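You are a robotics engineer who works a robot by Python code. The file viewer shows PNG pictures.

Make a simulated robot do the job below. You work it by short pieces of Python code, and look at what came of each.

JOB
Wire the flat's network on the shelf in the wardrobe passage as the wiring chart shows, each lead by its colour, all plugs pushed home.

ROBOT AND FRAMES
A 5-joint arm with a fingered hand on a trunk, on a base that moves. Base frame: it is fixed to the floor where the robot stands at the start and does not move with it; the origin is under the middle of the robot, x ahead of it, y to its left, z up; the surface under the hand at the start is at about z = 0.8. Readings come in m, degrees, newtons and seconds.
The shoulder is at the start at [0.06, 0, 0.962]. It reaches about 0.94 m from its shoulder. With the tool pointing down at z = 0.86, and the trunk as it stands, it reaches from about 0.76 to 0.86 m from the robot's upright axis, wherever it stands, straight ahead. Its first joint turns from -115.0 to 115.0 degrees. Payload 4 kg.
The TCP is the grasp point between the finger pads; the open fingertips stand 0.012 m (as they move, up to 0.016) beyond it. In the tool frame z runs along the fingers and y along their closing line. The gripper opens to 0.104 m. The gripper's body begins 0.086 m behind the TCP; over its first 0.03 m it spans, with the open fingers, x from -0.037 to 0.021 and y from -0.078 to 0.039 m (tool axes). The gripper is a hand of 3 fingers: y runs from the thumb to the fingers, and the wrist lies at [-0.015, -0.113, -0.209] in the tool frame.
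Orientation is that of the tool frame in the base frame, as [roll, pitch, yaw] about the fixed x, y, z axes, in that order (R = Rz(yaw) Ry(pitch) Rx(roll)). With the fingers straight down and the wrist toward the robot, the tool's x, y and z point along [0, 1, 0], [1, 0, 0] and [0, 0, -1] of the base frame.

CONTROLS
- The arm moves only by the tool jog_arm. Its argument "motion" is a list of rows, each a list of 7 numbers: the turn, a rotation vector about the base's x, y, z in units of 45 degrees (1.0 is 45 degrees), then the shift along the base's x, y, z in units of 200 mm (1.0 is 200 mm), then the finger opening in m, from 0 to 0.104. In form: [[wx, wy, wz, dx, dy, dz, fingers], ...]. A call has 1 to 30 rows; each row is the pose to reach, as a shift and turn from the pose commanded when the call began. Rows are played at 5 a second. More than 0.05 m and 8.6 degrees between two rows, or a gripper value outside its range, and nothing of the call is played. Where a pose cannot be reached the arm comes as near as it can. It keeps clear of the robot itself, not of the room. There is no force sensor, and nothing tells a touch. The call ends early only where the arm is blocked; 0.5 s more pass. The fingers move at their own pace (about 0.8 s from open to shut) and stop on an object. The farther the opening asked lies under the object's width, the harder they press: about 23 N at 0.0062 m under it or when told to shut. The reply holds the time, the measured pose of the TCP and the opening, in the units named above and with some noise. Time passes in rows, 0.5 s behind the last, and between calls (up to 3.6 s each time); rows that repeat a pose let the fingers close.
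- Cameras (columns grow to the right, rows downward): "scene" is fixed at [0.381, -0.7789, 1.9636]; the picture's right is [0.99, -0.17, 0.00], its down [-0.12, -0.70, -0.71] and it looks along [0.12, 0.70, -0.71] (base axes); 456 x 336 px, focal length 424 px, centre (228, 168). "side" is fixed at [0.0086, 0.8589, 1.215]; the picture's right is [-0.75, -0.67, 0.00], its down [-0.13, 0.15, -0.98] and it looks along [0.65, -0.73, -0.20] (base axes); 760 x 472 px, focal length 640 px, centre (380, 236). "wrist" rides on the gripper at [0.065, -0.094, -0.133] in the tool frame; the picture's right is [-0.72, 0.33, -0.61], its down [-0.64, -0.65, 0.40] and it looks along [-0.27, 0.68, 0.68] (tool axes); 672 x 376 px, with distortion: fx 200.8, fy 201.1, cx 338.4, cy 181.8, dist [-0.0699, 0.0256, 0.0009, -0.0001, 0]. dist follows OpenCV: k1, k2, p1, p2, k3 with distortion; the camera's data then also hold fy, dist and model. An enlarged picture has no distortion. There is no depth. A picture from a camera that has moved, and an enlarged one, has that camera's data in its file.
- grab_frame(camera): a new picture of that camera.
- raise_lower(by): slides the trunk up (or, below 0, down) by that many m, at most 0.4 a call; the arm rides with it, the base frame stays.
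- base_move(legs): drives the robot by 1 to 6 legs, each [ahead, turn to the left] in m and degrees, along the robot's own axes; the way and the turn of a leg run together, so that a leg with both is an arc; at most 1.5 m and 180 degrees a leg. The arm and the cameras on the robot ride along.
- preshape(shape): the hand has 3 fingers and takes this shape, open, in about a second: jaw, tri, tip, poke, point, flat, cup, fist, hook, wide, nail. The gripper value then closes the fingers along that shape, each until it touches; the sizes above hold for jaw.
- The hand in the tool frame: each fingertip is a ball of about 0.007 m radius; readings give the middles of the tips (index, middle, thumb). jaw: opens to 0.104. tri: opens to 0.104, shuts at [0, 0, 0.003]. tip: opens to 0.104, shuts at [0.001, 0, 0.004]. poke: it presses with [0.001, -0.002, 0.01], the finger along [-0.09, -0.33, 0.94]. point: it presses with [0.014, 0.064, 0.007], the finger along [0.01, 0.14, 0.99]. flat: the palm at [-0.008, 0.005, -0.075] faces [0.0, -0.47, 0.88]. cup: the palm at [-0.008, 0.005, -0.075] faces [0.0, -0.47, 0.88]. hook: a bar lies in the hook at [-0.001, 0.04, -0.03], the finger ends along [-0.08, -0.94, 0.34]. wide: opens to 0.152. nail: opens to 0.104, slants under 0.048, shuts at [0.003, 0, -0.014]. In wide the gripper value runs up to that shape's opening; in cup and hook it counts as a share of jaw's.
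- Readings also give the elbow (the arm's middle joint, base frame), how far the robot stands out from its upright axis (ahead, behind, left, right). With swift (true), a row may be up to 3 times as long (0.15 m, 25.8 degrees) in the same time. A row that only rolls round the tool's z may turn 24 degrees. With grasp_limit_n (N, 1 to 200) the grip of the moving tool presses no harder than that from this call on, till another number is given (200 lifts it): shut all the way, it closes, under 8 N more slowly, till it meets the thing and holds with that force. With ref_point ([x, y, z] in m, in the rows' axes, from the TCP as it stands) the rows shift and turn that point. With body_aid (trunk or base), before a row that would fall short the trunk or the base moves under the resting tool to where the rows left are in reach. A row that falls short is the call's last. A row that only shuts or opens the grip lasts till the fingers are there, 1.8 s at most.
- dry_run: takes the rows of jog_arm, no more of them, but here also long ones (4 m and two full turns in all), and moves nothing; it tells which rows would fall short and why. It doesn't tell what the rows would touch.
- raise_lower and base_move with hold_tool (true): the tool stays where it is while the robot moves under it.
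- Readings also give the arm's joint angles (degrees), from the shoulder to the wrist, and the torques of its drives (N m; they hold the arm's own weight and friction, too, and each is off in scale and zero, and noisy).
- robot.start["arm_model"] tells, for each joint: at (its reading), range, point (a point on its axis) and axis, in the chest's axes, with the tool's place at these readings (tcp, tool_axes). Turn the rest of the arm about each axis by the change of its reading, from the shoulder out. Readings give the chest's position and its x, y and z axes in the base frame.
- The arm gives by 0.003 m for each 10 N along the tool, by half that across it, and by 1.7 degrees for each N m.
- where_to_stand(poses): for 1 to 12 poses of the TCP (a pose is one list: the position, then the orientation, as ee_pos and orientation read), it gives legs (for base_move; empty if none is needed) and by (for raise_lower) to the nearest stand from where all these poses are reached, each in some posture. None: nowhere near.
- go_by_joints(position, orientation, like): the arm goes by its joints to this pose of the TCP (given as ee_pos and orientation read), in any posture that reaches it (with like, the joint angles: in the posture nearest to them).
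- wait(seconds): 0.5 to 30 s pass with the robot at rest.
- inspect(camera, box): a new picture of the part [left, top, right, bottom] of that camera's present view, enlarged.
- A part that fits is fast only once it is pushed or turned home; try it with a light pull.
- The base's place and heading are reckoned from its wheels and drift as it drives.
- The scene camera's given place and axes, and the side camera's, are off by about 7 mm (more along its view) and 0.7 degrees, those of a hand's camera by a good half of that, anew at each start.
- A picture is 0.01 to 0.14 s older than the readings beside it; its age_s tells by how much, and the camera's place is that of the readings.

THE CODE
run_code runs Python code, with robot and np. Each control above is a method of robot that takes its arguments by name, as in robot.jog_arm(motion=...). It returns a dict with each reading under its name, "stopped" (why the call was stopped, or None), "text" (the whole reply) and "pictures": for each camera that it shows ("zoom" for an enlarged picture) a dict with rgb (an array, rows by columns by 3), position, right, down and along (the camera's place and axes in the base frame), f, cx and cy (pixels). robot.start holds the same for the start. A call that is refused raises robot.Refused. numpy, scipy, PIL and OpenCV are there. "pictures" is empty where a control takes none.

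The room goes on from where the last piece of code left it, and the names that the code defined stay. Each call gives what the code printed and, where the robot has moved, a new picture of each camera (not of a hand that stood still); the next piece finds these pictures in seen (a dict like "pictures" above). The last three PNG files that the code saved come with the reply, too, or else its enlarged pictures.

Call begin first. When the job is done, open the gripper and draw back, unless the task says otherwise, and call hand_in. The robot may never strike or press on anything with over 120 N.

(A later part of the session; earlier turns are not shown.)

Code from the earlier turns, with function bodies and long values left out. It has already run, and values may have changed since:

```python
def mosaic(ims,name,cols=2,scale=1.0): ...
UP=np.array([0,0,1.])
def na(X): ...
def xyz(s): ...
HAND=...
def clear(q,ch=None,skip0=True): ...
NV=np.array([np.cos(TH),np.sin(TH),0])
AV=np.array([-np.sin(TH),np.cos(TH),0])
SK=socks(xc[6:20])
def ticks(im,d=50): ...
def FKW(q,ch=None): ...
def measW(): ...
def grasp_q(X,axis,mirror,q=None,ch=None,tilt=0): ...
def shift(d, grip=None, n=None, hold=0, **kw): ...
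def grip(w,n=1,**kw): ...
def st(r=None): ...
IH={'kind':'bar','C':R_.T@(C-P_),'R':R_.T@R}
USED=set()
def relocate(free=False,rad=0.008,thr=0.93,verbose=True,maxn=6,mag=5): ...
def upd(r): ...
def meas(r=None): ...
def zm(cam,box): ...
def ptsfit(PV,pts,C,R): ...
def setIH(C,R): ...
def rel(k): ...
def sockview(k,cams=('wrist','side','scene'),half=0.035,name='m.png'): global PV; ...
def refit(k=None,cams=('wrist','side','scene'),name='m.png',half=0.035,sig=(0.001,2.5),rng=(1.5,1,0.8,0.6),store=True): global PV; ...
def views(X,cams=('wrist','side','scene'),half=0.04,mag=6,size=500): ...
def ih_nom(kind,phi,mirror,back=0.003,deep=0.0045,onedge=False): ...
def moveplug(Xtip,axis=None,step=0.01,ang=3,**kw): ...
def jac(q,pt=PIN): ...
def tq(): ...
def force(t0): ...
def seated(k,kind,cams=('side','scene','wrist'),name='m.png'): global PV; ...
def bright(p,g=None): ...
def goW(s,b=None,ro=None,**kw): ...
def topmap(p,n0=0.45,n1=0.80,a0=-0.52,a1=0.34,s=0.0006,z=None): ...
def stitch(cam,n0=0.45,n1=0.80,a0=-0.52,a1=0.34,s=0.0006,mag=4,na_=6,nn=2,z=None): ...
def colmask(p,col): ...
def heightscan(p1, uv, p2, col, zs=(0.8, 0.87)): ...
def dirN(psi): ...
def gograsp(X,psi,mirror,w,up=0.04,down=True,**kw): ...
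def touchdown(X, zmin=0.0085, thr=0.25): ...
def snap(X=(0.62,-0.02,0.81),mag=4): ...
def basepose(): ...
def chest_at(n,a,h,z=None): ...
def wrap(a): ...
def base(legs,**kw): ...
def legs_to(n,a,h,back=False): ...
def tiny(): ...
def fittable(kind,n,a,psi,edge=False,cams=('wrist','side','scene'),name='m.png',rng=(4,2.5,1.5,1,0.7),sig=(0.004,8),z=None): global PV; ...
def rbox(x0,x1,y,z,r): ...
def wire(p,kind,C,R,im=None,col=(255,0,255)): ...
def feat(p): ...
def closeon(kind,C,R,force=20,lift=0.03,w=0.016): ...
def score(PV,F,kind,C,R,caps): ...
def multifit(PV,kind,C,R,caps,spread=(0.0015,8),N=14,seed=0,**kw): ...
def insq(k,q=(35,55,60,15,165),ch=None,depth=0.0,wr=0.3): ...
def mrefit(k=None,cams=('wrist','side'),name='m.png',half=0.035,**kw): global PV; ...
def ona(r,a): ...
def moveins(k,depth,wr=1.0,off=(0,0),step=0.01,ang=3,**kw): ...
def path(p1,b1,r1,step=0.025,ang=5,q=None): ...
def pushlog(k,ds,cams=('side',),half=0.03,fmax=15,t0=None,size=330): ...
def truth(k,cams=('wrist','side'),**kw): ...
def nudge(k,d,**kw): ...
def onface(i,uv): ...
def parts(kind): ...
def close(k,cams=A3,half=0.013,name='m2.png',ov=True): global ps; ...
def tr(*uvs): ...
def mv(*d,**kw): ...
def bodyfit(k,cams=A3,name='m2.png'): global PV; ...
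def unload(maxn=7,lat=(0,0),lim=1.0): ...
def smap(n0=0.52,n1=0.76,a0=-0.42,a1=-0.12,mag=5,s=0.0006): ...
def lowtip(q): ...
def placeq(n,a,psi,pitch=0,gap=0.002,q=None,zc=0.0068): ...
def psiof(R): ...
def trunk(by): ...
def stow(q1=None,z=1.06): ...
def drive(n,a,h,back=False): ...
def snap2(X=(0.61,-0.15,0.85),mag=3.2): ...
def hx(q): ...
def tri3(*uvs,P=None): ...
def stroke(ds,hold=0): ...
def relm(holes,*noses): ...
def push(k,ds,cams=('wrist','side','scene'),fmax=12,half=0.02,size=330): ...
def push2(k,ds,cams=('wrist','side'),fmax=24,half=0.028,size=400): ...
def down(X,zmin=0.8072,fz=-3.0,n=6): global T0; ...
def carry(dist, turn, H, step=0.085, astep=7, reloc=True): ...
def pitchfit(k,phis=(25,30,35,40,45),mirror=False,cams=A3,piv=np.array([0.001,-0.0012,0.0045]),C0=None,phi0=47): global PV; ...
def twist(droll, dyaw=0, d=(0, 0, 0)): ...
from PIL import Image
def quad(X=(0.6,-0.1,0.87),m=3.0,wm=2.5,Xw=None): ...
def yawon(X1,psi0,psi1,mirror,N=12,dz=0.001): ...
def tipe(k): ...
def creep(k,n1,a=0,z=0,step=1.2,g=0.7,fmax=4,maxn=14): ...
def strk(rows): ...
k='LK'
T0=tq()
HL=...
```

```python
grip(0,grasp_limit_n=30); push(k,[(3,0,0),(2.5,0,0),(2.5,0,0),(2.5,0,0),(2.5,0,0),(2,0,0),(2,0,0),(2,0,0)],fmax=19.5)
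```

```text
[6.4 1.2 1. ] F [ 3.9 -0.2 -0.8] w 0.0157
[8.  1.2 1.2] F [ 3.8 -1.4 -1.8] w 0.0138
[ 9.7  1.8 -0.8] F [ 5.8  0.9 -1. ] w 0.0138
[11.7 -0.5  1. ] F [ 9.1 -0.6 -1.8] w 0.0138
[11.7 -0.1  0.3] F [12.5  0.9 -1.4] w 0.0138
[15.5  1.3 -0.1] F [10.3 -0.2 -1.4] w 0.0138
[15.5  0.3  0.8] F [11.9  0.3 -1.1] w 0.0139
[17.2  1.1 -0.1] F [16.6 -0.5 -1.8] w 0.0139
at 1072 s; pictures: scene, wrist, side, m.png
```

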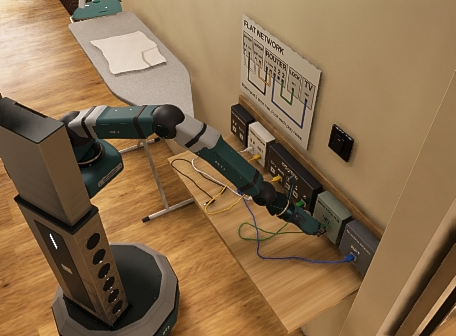

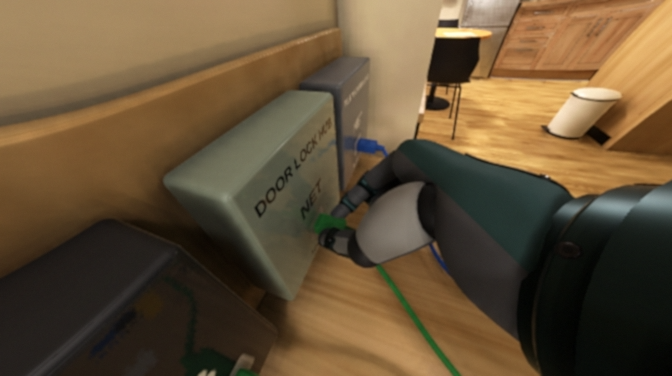

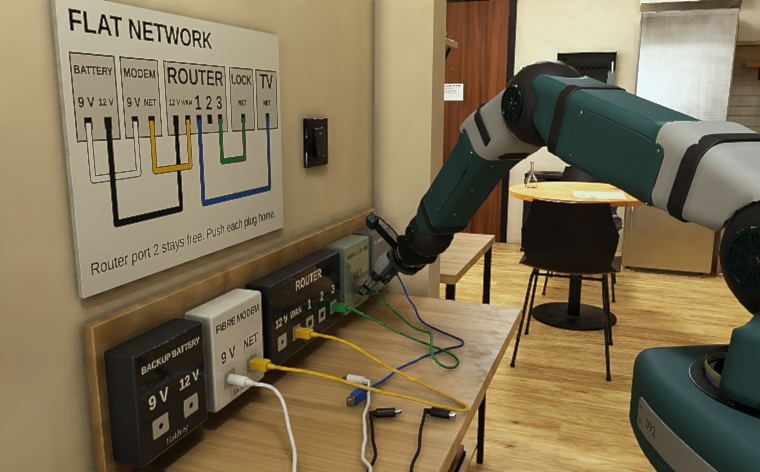

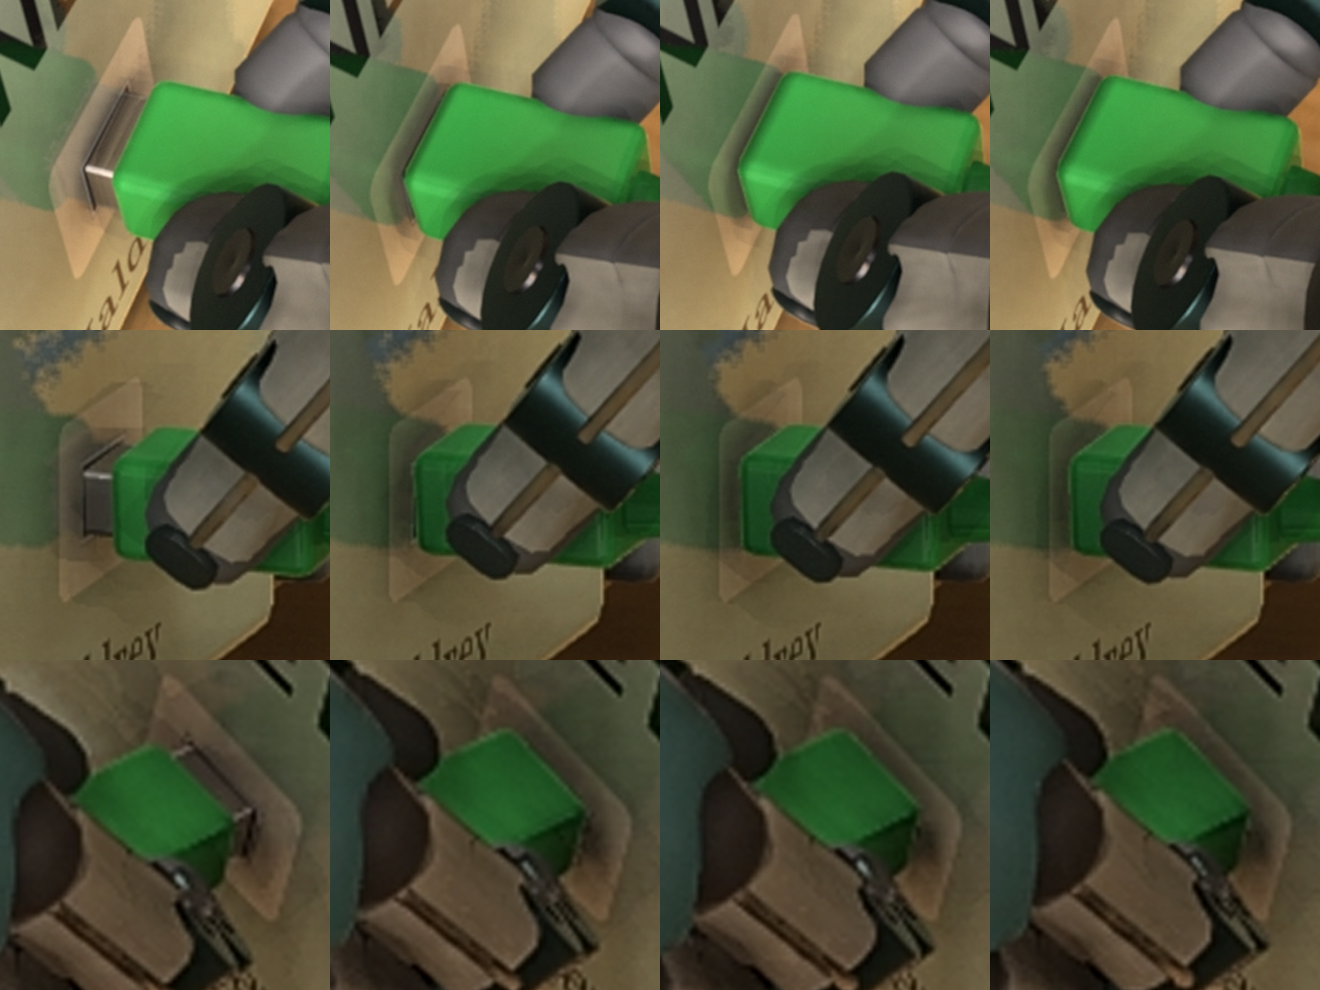

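```python
mv(2,0,0); print(np.round(force(T0),1)); unload()
grip(0.02,2); grip(0.03,1); Rz=measW()[1][:,2]; shift(-Rz*0.03,n=4); shift(-Rz*0.03+UP*0.02,n=3); USED.add('LK')
goW((0.58,-0.13,1.0),65,10,step=0.02); relocate(thr=0.86)
ims=[views(SK[kk]-NV*0.008,('side',),0.02)[0] for kk in('LK','R3','RW')]; mosaic(ims,'m2.png',3)
Image.fromarray(np.asarray(stitch('wrist'))).save('top.png'); snap2()
```

```text
[19.6 -2.  -1.5]
unloaded [-1.2  2.9  0.9]
reloc ['R12', 'R1', 'R2'] d(n,a,z) mm [-1.5 -0.2 -0.1] rot [-0.02  0.    0.03] res mm 0.05
at 1082 s; pictures: scene, wrist, side, m2.png, top.png, m.png
```

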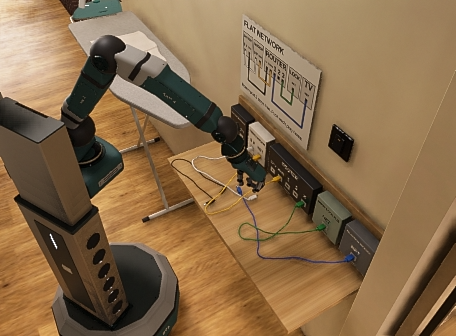

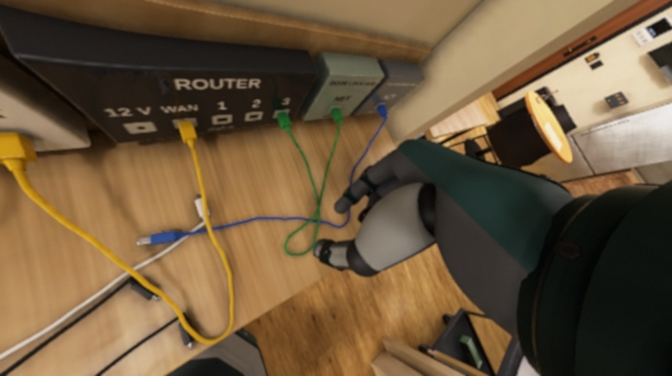

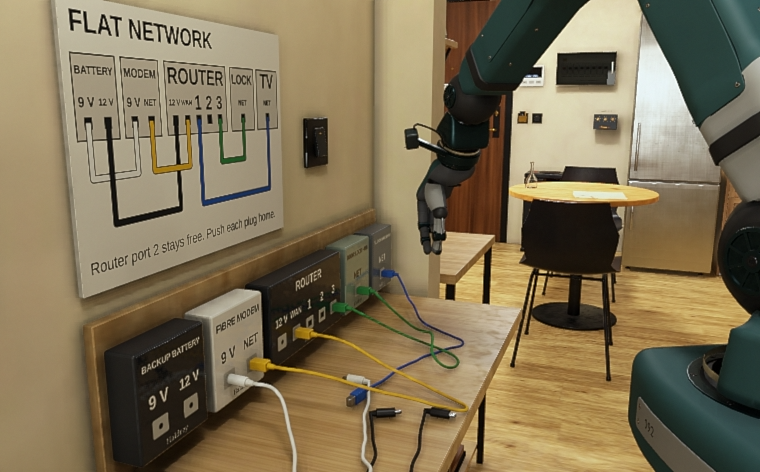

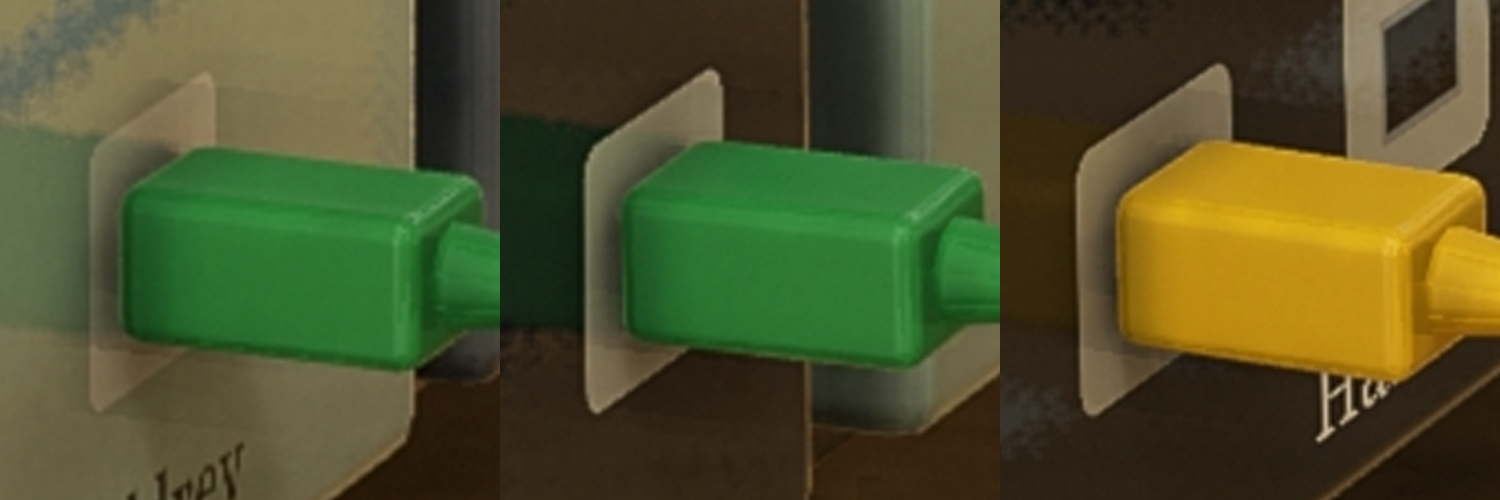

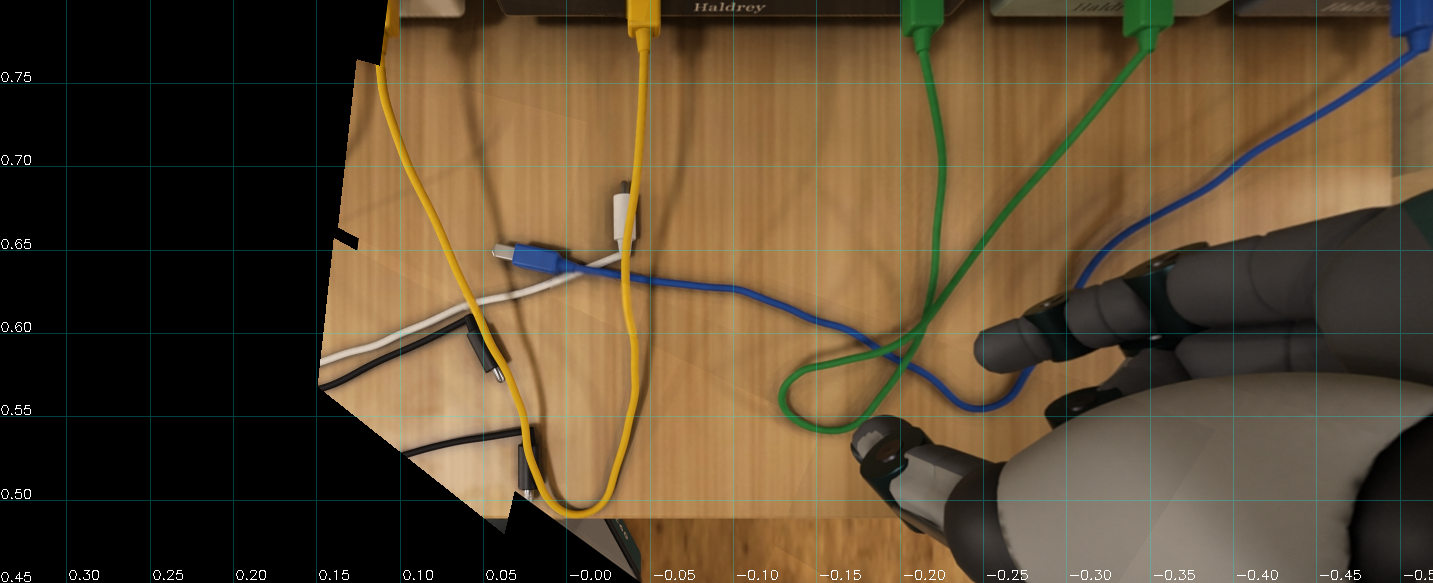

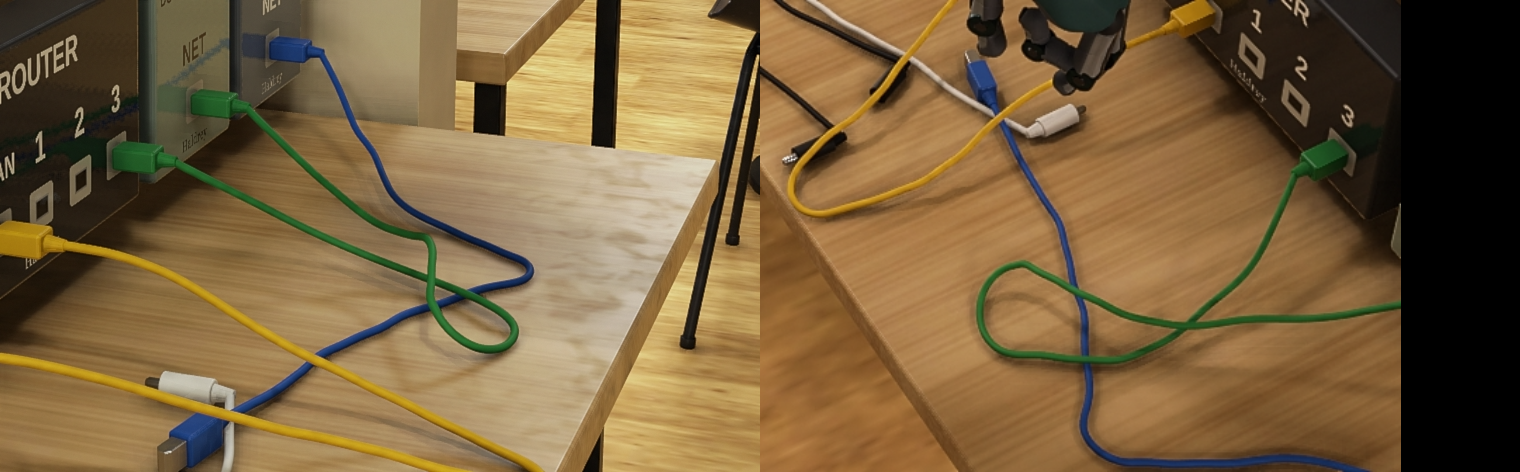

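```python
print(HAND)
for phi in(30,35,40,45):
    ih_nom('net',phi,False,onedge=True)
    best=None
    for n_ in(0.15,0.2,0.25):
      for a_ in np.arange(-0.45,-0.9,-0.02):
        ch=chest_at(n_,a_,92,0.963); q,eu,e=insq('R1',(45,50,70,-40,171),ch,wr=1.0)
        if e<0.3 and abs(eu[0])+abs(eu[1])+abs(eu[2])<2.2: 
            P_,R_=FKW(q,ch); print(phi,n_,round(a_,2),q.round(0),eu,clear(q,ch),'toolz',np.round(na(R_[:,2]),2),'y',np.round(na(R_[:,1]),2),'x',np.round(na(R_[:,0]),2)); break
```

```text
[[ 0.     0.     0.003  0.008]
 [ 0.     0.03  -0.035  0.012]
 [ 0.    -0.04  -0.05   0.014]
 [-0.018  0.015 -0.037  0.009]
 [ 0.     0.03  -0.085  0.024]
 [ 0.    -0.03  -0.105  0.03 ]
 [-0.015 -0.06  -0.14   0.04 ]
 [-0.015 -0.113 -0.209  0.05 ]
 [ 0.065 -0.094 -0.133  0.03 ]]
at 1082 s; pictures: none, as the robot has not moved
```

```python
for phi in(35,45):
    ih_nom('net',phi,False,onedge=True)
    for b in[(0.2,-0.5),(0.2,-0.6),(0.2,-0.7),(0.28,-0.7),(0.28,-0.8)]:
        ch=chest_at(*b,92,0.963); q,eu,e=insq('R1',(45,50,70,-40,171),ch,wr=1.0); P_,R_=FKW(q,ch)
        print(phi,b,q.round(0),eu,round(e,2),clear(q,ch),'toolz',np.round(na(R_[:,2]),2),'y',np.round(na(R_[:,1]),2),'x',np.round(na(R_[:,0]),2))
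```

```text
35 (0.2, -0.5) [ 58.  29. 114. -15. 167.] [ -7.8  -6.8 -13. ] 1.08 (np.float64(0.0133), 'h4', 'shelf') toolz [ 0.75  0.66 -0.04] y [ 0.08 -0.16 -0.98] x [ 0.66 -0.73  0.17]
35 (0.2, -0.6) [ 52.  36. 102. -10. 171.] [-4.9 -4.9 -9.2] 0.71 (np.float64(0.0121), 'h4', 'shelf') toolz [ 0.7   0.71 -0.02] y [ 0.07 -0.1  -0.99] x [ 0.71 -0.69  0.12]
35 (0.2, -0.7) [ 46.  45.  85.  -3. 172.] [-4.5 -4.9 -3.9] 0.28 (np.float64(0.0115), 'h4', 'shelf') toolz [ 0.63  0.78 -0.01] y [ 0.08 -0.08 -0.99] x [ 0.77 -0.63  0.12]
35 (0.28, -0.7) [ 42.  37. 100. -10. 172.] [-4.3 -5.1  0.6] 0.04 (np.float64(0.011), 'h4', 'shelf') toolz [ 0.57  0.82 -0.01] y [ 0.09 -0.07 -0.99] x [ 0.82 -0.56  0.12]
35 (0.28, -0.8) [ 37.  48.  80.  -1. 172.] [-4.  -5.3  5. ] 0.35 (np.float64(0.0103), 'h4', 'shelf') toolz [ 0.5   0.86 -0.  ] y [ 0.1  -0.06 -0.99] x [ 0.86 -0.5   0.12]
45 (0.2, -0.5) [ 58.  29. 115. -16. 172.] [-5.3 -4.1 -6.2] 0.52 (np.float64(0.0119), 'h4', 'shelf') toolz [ 0.78  0.62 -0.02] y [ 0.06 -0.1  -0.99] x [ 0.62 -0.78  0.12]
45 (0.2, -0.6) [ 52.  36. 103. -11. 172.] [-5.1 -4.3  0.3] 0.02 (np.float64(0.0114), 'h4', 'shelf') toolz [ 0.71  0.71 -0.01] y [ 0.07 -0.09 -0.99] x [ 0.7  -0.7   0.12]
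45 (0.2, -0.7) [ 46.  44.  87.  -4. 172.] [-4.9 -4.5  5.8] 0.41 (np.float64(0.0108), 'h4', 'shelf') toolz [ 0.63  0.77 -0.  ] y [ 0.09 -0.08 -0.99] x [ 0.77 -0.63  0.12]
45 (0.28, -0.7) [ 42.  37. 101. -11. 172.] [-4.7 -4.7 10.2] 0.78 (np.float64(0.0103), 'h4', 'shelf') toolz [0.57 0.82 0.  ] y [ 0.1  -0.07 -0.99] x [ 0.81 -0.57  0.12]
45 (0.28, -0.8) [ 38.  48.  81.  -2. 172.] [-4.5 -5.  14.7] 1.01 (np.float64(0.0096), 'h4', 'shelf') toolz [0.51 0.86 0.01] y [ 0.1  -0.05 -0.99] x [ 0.86 -0.5   0.12]
at 1082 s; pictures: none, as the robot has not moved
```

```python
goW((0.60,-0.02,0.93),62,10,step=0.02); relocate(thr=0.86)
CB,RB=fittable('net',0.644,0.017,82,edge=True)
X=CB.copy(); X[2]=0.809
for psi,m in((psiof(RB),False),(psiof(RB)-180,True)):
    q,phi,e=grasp_q(X,dirN(psi),m); print(psi,m,q.round(0),round(phi,1),round(e,2),clear(q))
ps=views(xyz((0.63,-0.02,0.82)),half=0.07,mag=4); mosaic([ticks(p['rgb']) for p in ps],'m2.png',3)
```

```text
reloc ['R12', 'R1', 'R2'] d(n,a,z) mm [ 1.1  0.9 -0.4] rot [ 0.01 -0.    0.06] res mm 0.06
n,a,z [0.6441 0.017  0.8061] psi 77.9 pitch 2.0 roll 92.7
77.88037878886028 False [ 57.  41. 119. -19. -21.] -12.9 0.0 (np.float64(0.0384), 'h1', 'shelf')
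-102.11962121113972 True [ 57.  41. 119. -19. -21.] 12.9 0.0 (np.float64(0.0384), 'h1', 'shelf')
at 1084 s; pictures: scene, wrist, side, m.png, m2.png
```

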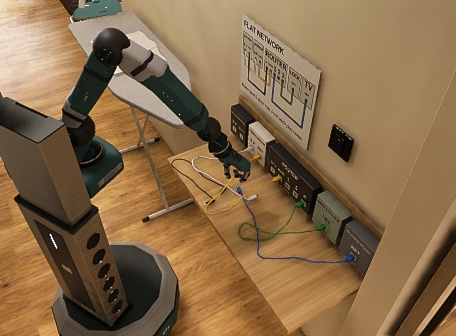

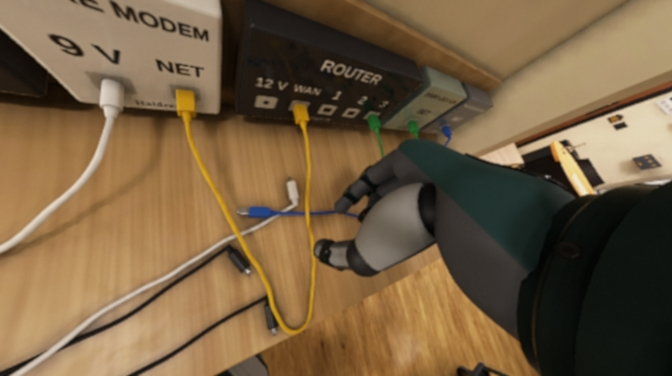

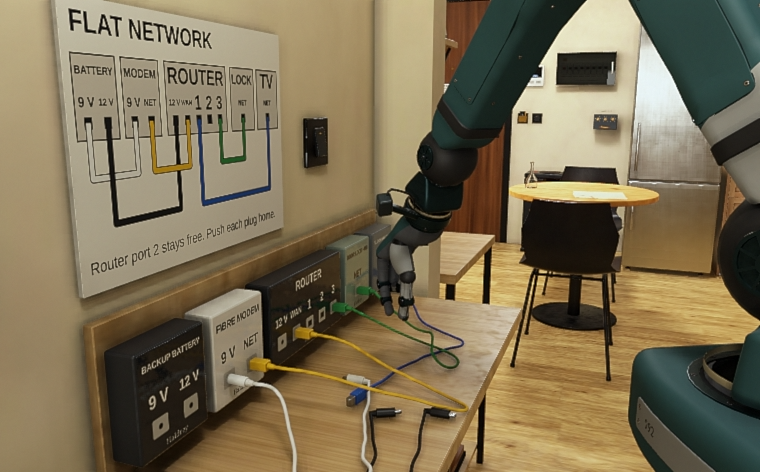

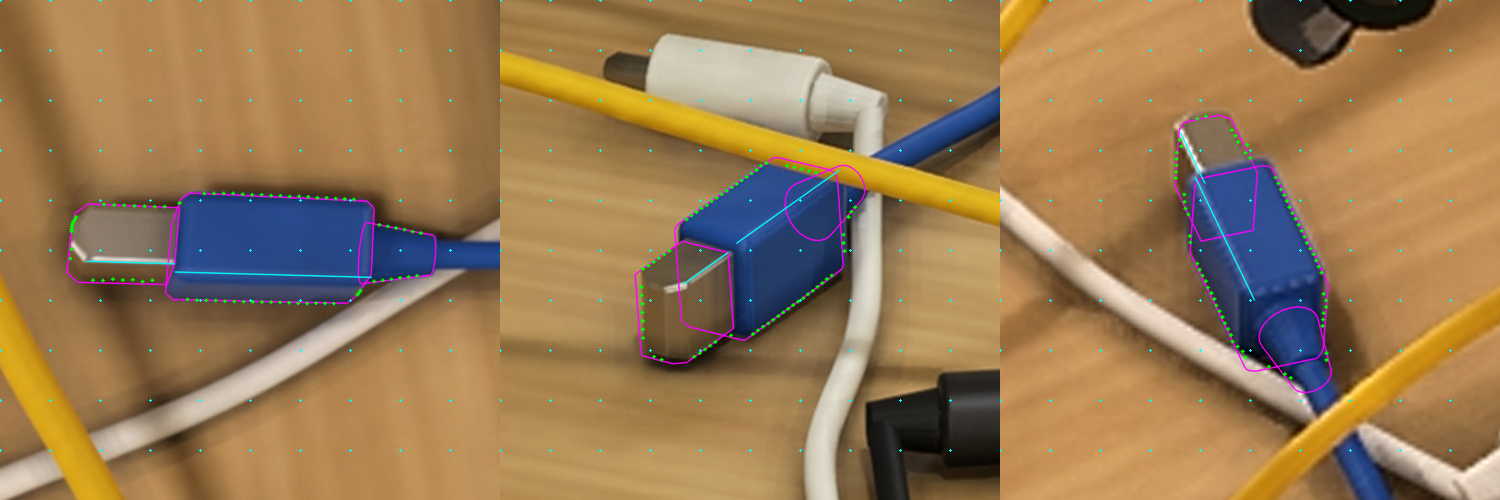

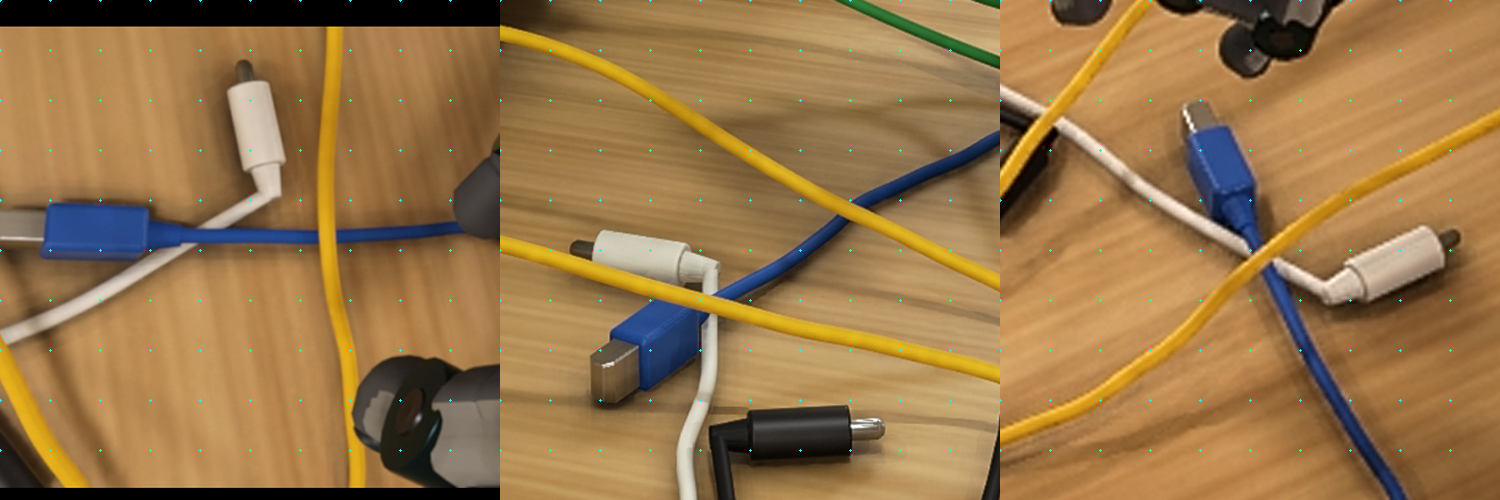

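```python
for uv in[(329,100),(325,200),(330,280),(345,360),(357,450)]: print(heightscan(ps[0],uv,ps[1],'yellow'),heightscan(ps[0],uv,ps[2],'yellow'))
X=CB+RB[:,0]*0.002; X[2]=0.8112
gograsp(X,78,False,0.021,up=0.04); 
ps=views(X,half=0.035); mosaic([ticks(p['rgb']) for p in ps],'m2.png',3); st()
```

```text
[(array([ 0.6619, -0.0388,  0.8515]), 13)] [(array([ 0.6621, -0.039 ,  0.851 ]), 7)]
[(array([ 0.6368, -0.036 ,  0.841 ]), 13)] [(array([ 0.6368, -0.036 ,  0.841 ]), 7)]
[(array([ 0.6162, -0.0364,  0.832 ]), 13)] [(array([ 0.6162, -0.0366,  0.8315]), 9)]
[(array([ 0.5945, -0.0395,  0.8232]), 12)] [(array([ 0.5945, -0.04  ,  0.822 ]), 9)]
[(array([ 0.5698, -0.0414,  0.8135]), 13)] [(array([ 0.5699, -0.041 ,  0.8145]), 9)]
q [ 57.1  40.4 119.6 -18.7 -20.7] phi -12.9 err 0.00 (np.float64(0.0407), 'h1', 'shelf')
pinch [0.6429 0.0189 0.8233] w 0.02 tips [[0.8, 17.7, 3.3], [0.1, -17.5, 2.8]] tq [ -0.36 -11.84  -4.37  -0.89   0.  ]
at 1087 s; pictures: scene, wrist, side, m2.png
```

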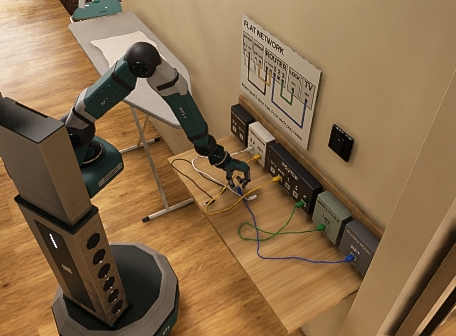

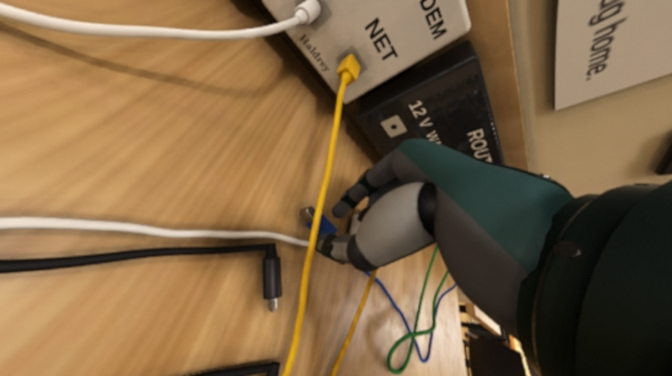

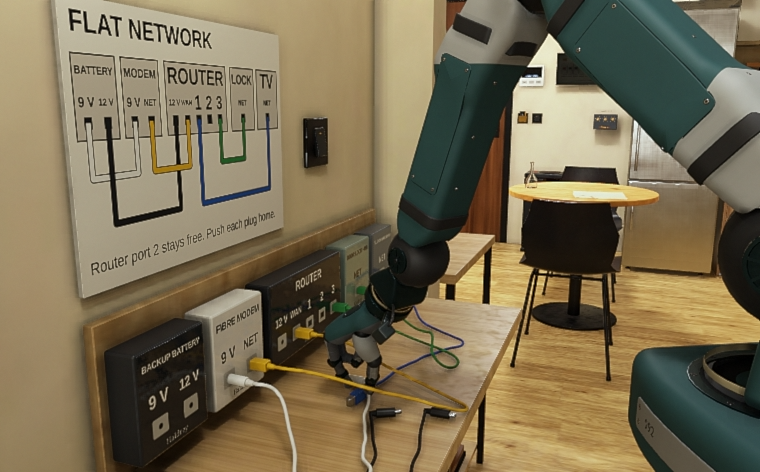

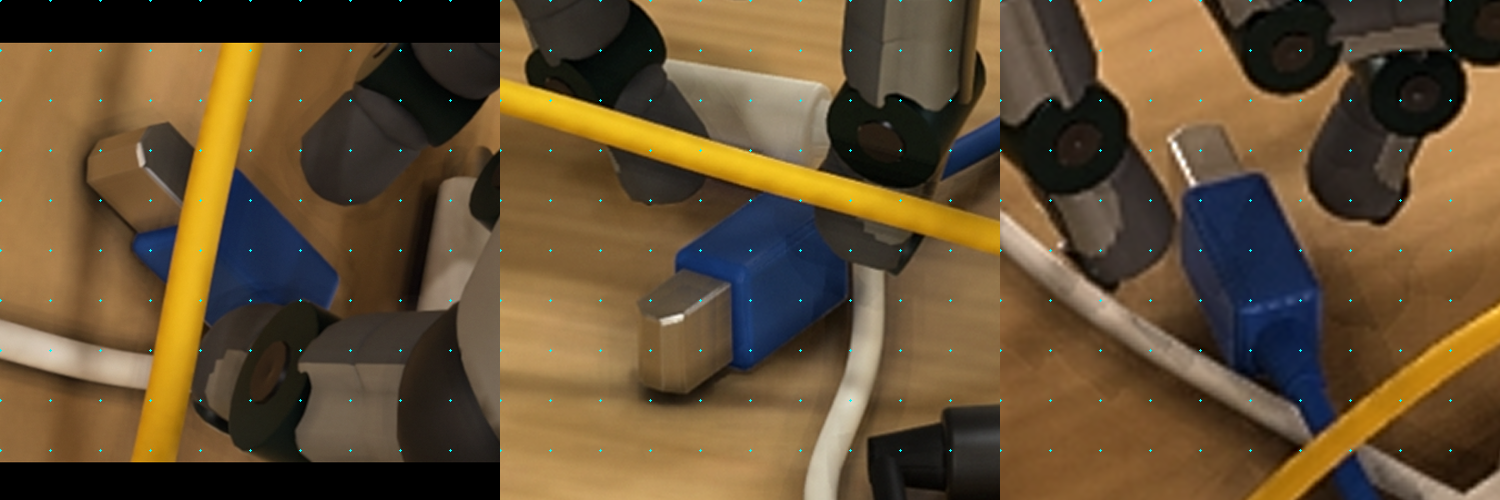

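```python
down(X,zmin=0.8115,n=2)
IH['kind']='net'; setIH(CB,RB)
grip(0.015,2); grip(0.0,grasp_limit_n=8); st(); shift(UP*0.008,n=3)
yawon(xyz((0.636,-0.03,0)),78,72,False,6,dz=0)
a=quad((0.63,-0.04,0.83),5,3)
yawon(xyz((0.640,-0.085,0)),72,64,False,7,dz=0)
b=quad((0.63,-0.07,0.83),5,3); mosaic(a+b,'m.png',3,0.8)
```

```text
[0.6445 0.018  0.81  ] [ 0.2 -0.3 -0.5]
n,a,z [0.6441 0.017  0.8061] psi 77.9 pitch 2.0 roll 92.7 | in hand: C [-0.1 -0.1  8.6] phi -10.9 skew 0.3
pinch [0.6444 0.018  0.8101] w 0.0096 tips [[0.8, 11.5, 3.5], [0.4, -11.3, 2.0]] tq [ -0.3  -11.49  -4.68  -0.8    0.03] 
end q [ 62.3  40.9 116.  -15.4 -19.6] phi -12.1 (np.float64(0.0467), 'h1', 'shelf')
pinch [ 0.6352 -0.0297  0.8162] w 0.0096 tips [[0.8, 11.5, 3.5], [0.4, -11.3, 2.0]] tq [  0.35 -11.8   -5.01  -0.87   0.06] 
end q [ 66.9  44.3 108.1 -10.3 -15.3] phi -9.3 (np.float64(0.0454), 'h1', 'shelf')
pinch [ 0.641  -0.0863  0.8165] w 0.0096 tips [[0.8, 11.5, 3.5], [0.4, -11.3, 2.0]] tq [  0.35 -12.58  -5.5   -0.91  -0.05]
at 1096 s; pictures: scene, wrist, side, m.png
```

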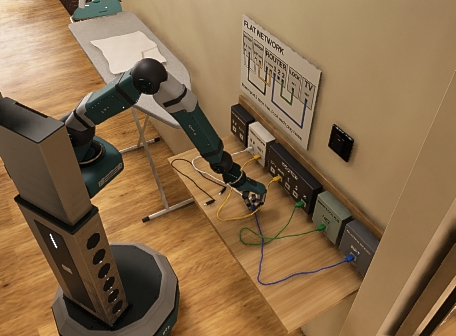

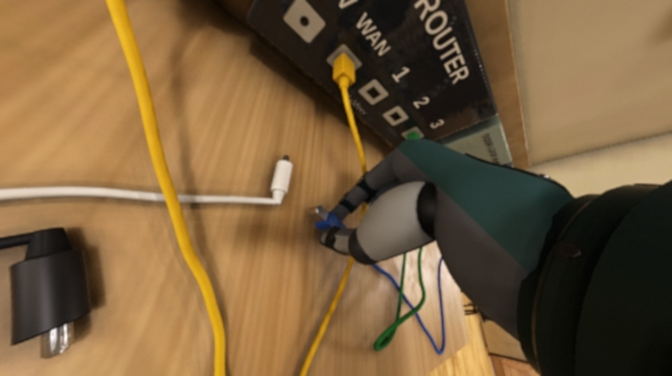

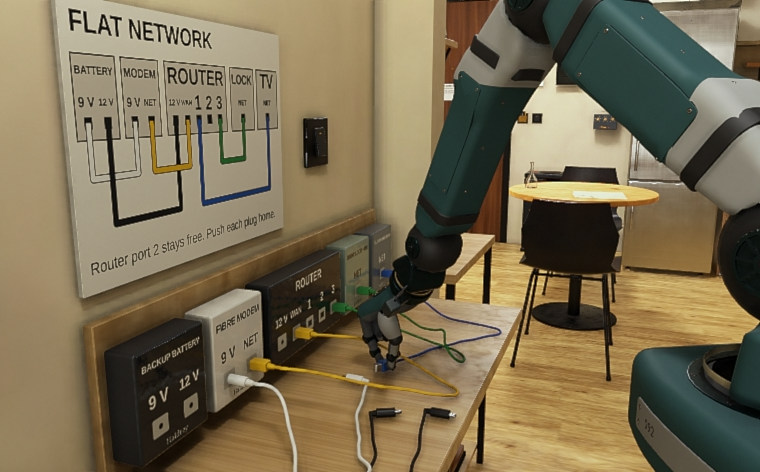

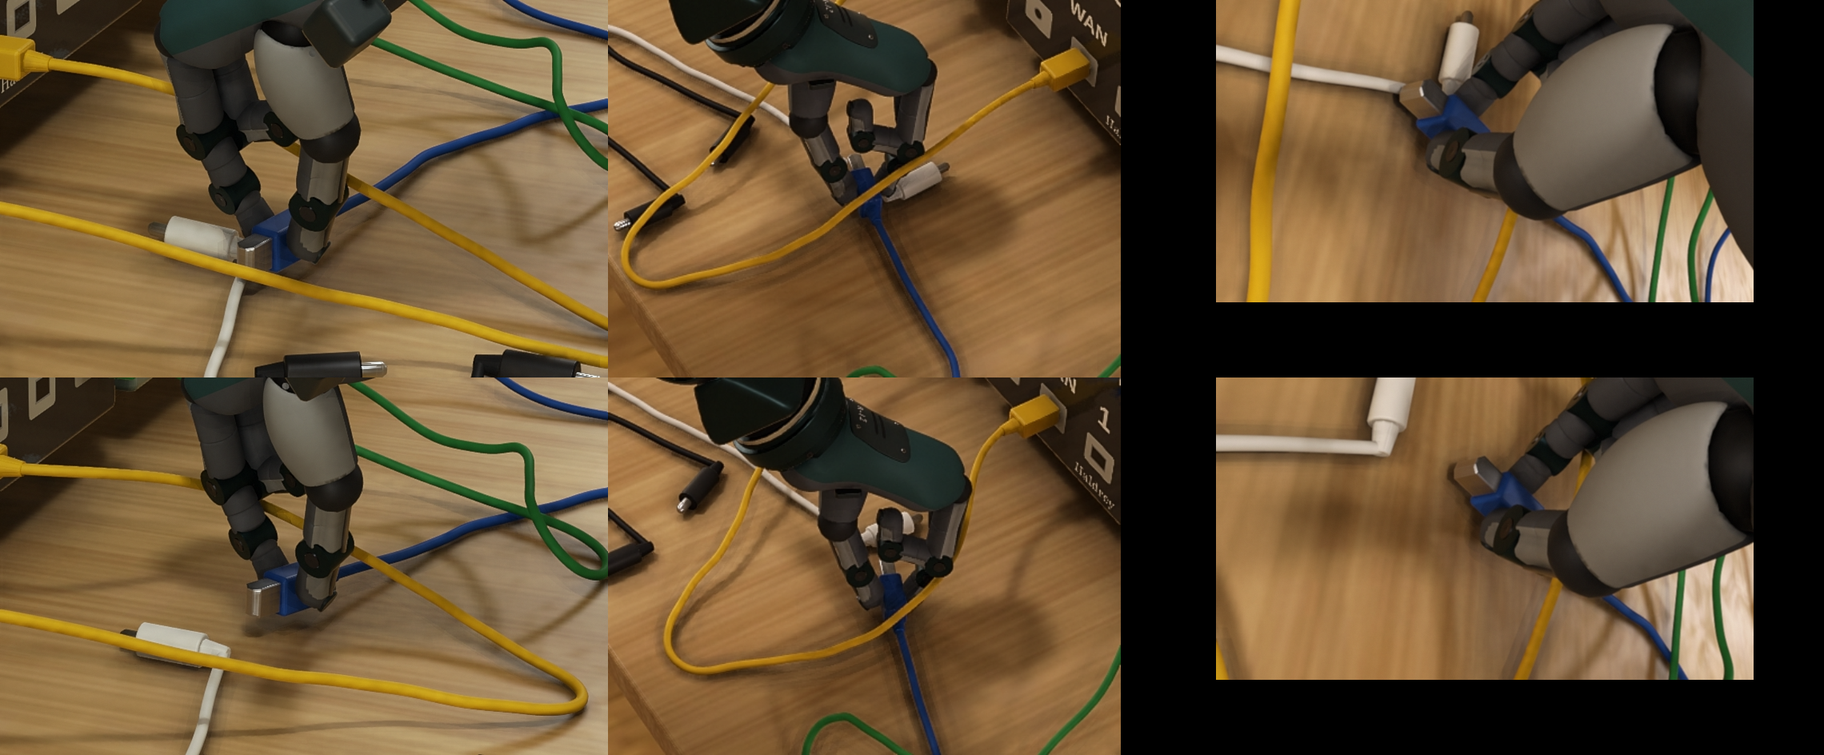

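```python
yawon(xyz((0.655,-0.098,0)),64,52,False,4,dz=0); shift(-UP*0.0065,n=3); grip(0.0,grasp_limit_n=4); st()
yawon(xyz((0.675,-0.105,0)),52,12,False,14,dz=0)
b=quad((0.66,-0.1,0.83),5,3); mosaic(b,'m.png',3,0.8)
```

```text
end q [ 68.   46.2 103.7  -6.7  -1.4] phi -0.8 (np.float64(0.0457), 'h1', 'shelf')
pinch [ 0.6543 -0.0978  0.8172] w 0.0096 tips [[0.8, 11.5, 3.5], [0.4, -11.3, 2.0]] tq [ -0.13 -13.    -6.02  -0.9    0.05] 
pinch [ 0.6547 -0.0972  0.812 ] w 0.0112 tips [[0.8, 11.5, 3.5], [0.3, -12.8, 3.3]] tq [  0.24 -12.93  -5.7   -0.8    0.02] 
end q [ 69.6  50.2 109.4 -28.6  49.3] phi 34.9 (np.float64(0.0289), 'h3', 'shelf')
pinch [ 0.6752 -0.1066  0.81  ] w 0.0088 tips [[0.6, 10.6, 3.3], [0.2, -10.0, 3.1]] tq [  0.74 -12.69  -4.51  -1.01  -0.04]
at 1102 s; pictures: scene, wrist, side, m.png
```

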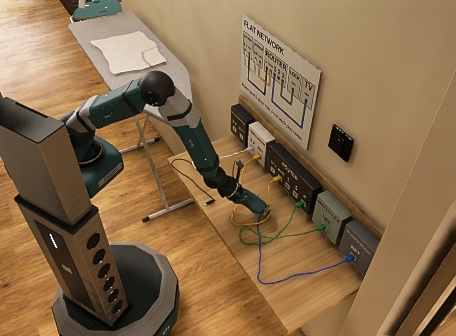

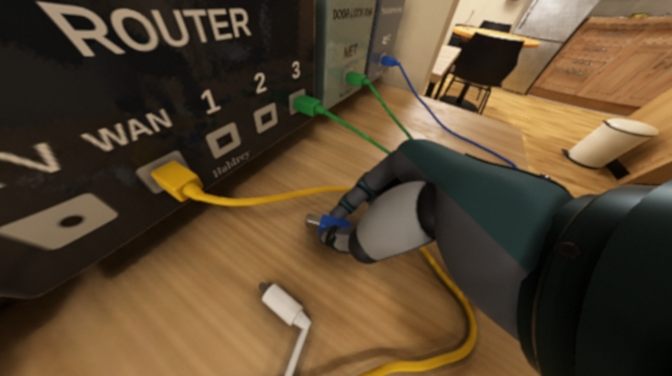

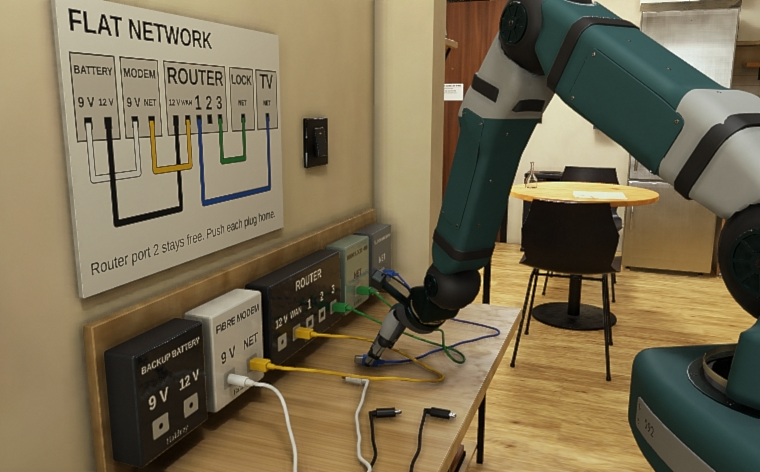

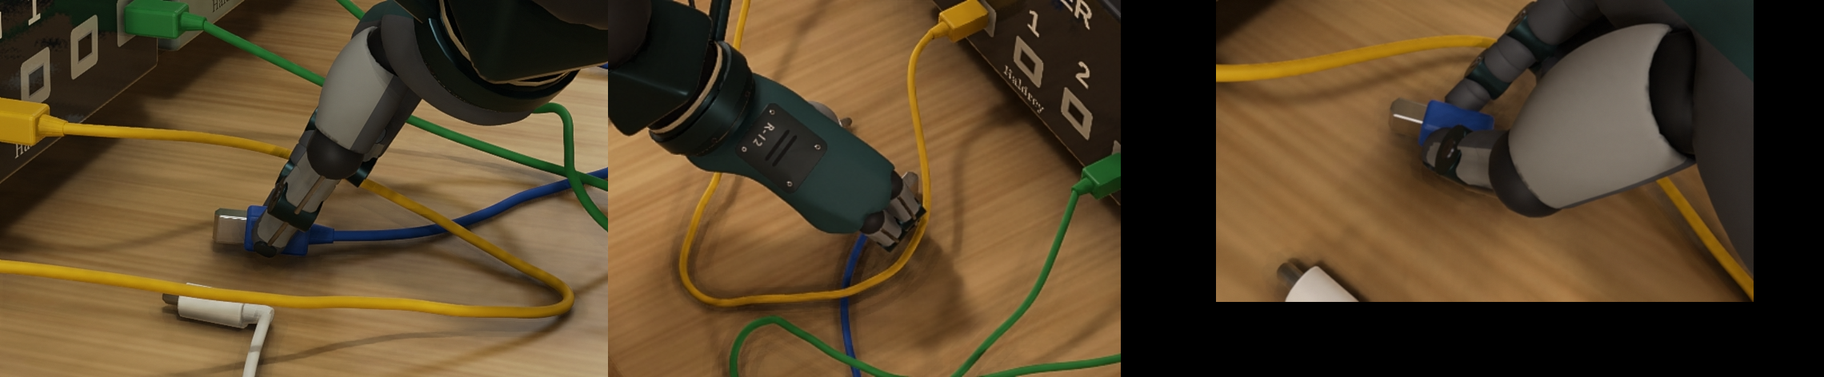

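```python
grip(0.016,2); grip(0.022,1,grasp_limit_n=12); shift(UP*0.02,n=3); shift(UP*0.02+AV*0.03,n=4); shift(UP*0.05+AV*0.02,n=4); robot.wait(seconds=1); relocate(thr=0.86)
b=quad((0.63,-0.08,0.83),4,2); mosaic(b,'m.png',3,0.8); st()
```

```text
reloc ['R12', 'R1', 'R2'] d(n,a,z) mm [-0.2 -0.6 -0.4] rot [-0.01  0.    0.04] res mm 0.04
pinch [ 0.6745 -0.0558  0.9016] w 0.022 tips [[-0.3, 17.7, 4.3], [-0.2, -20.0, 3.0]] tq [ -0.68 -11.18  -5.86  -0.92   0.01]
at 1109 s; pictures: scene, wrist, side, m.png
```

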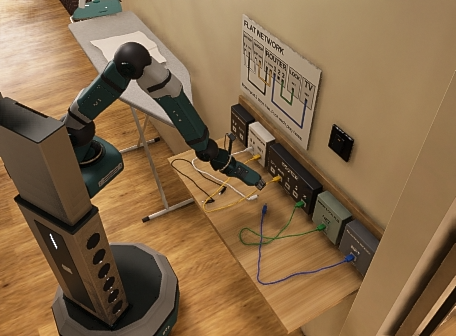

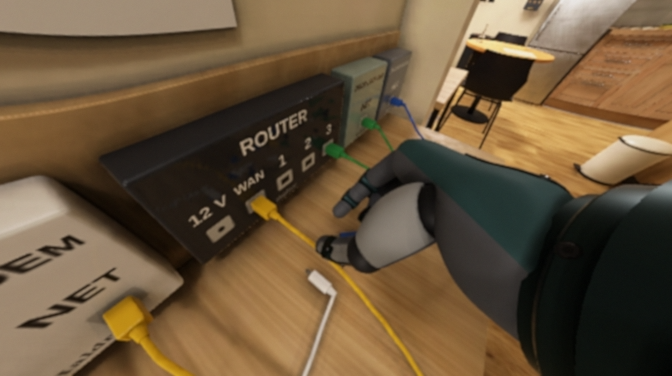

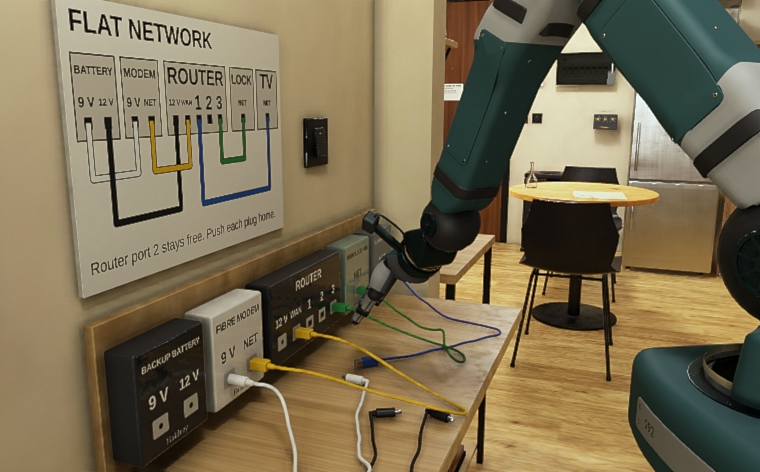

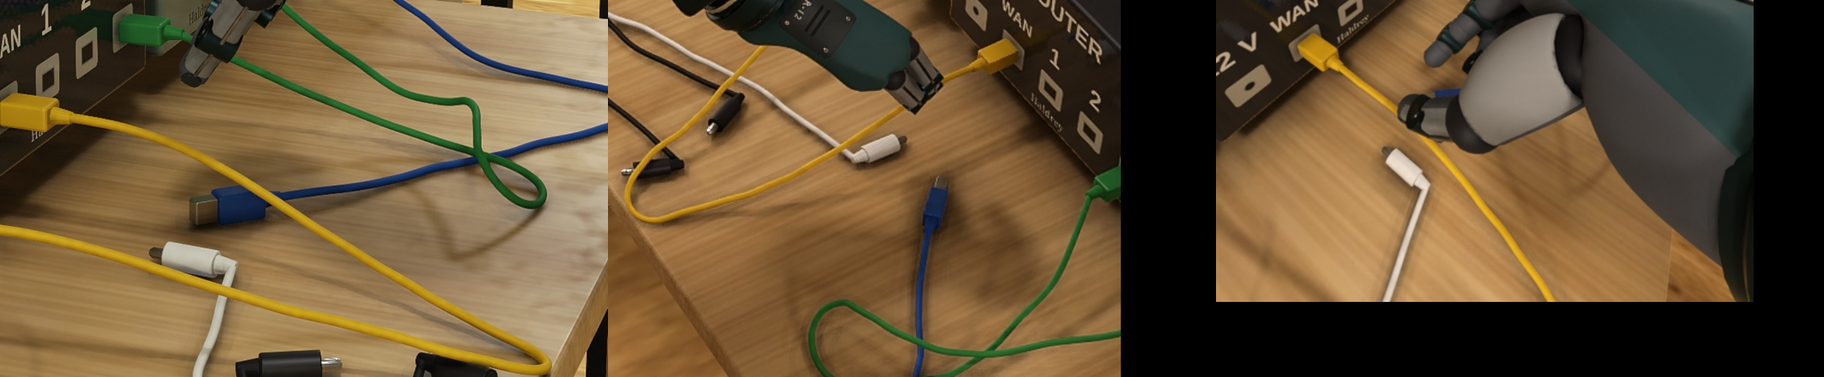

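```python
goW((0.60,-0.10,0.98),65,5,step=0.02); relocate(thr=0.86)
Image.fromarray(np.asarray(stitch('wrist'))).save('top.png')
goW((0.64,-0.14,0.90),62,10,step=0.02)
CB,RB=fittable('net',0.675,-0.108,37,edge=True,sig=(0.006,10))
```

```text
reloc ['R12', 'R1', 'R2'] d(n,a,z) mm [0.9 0.9 0.6] rot [ 0.04 -0.01  0.01] res mm 0.05
n,a,z [ 0.6742 -0.1035  0.8063] psi 44.0 pitch -0.1 roll 87.9
at 1113 s; pictures: scene, wrist, side, top.png, m.png
```

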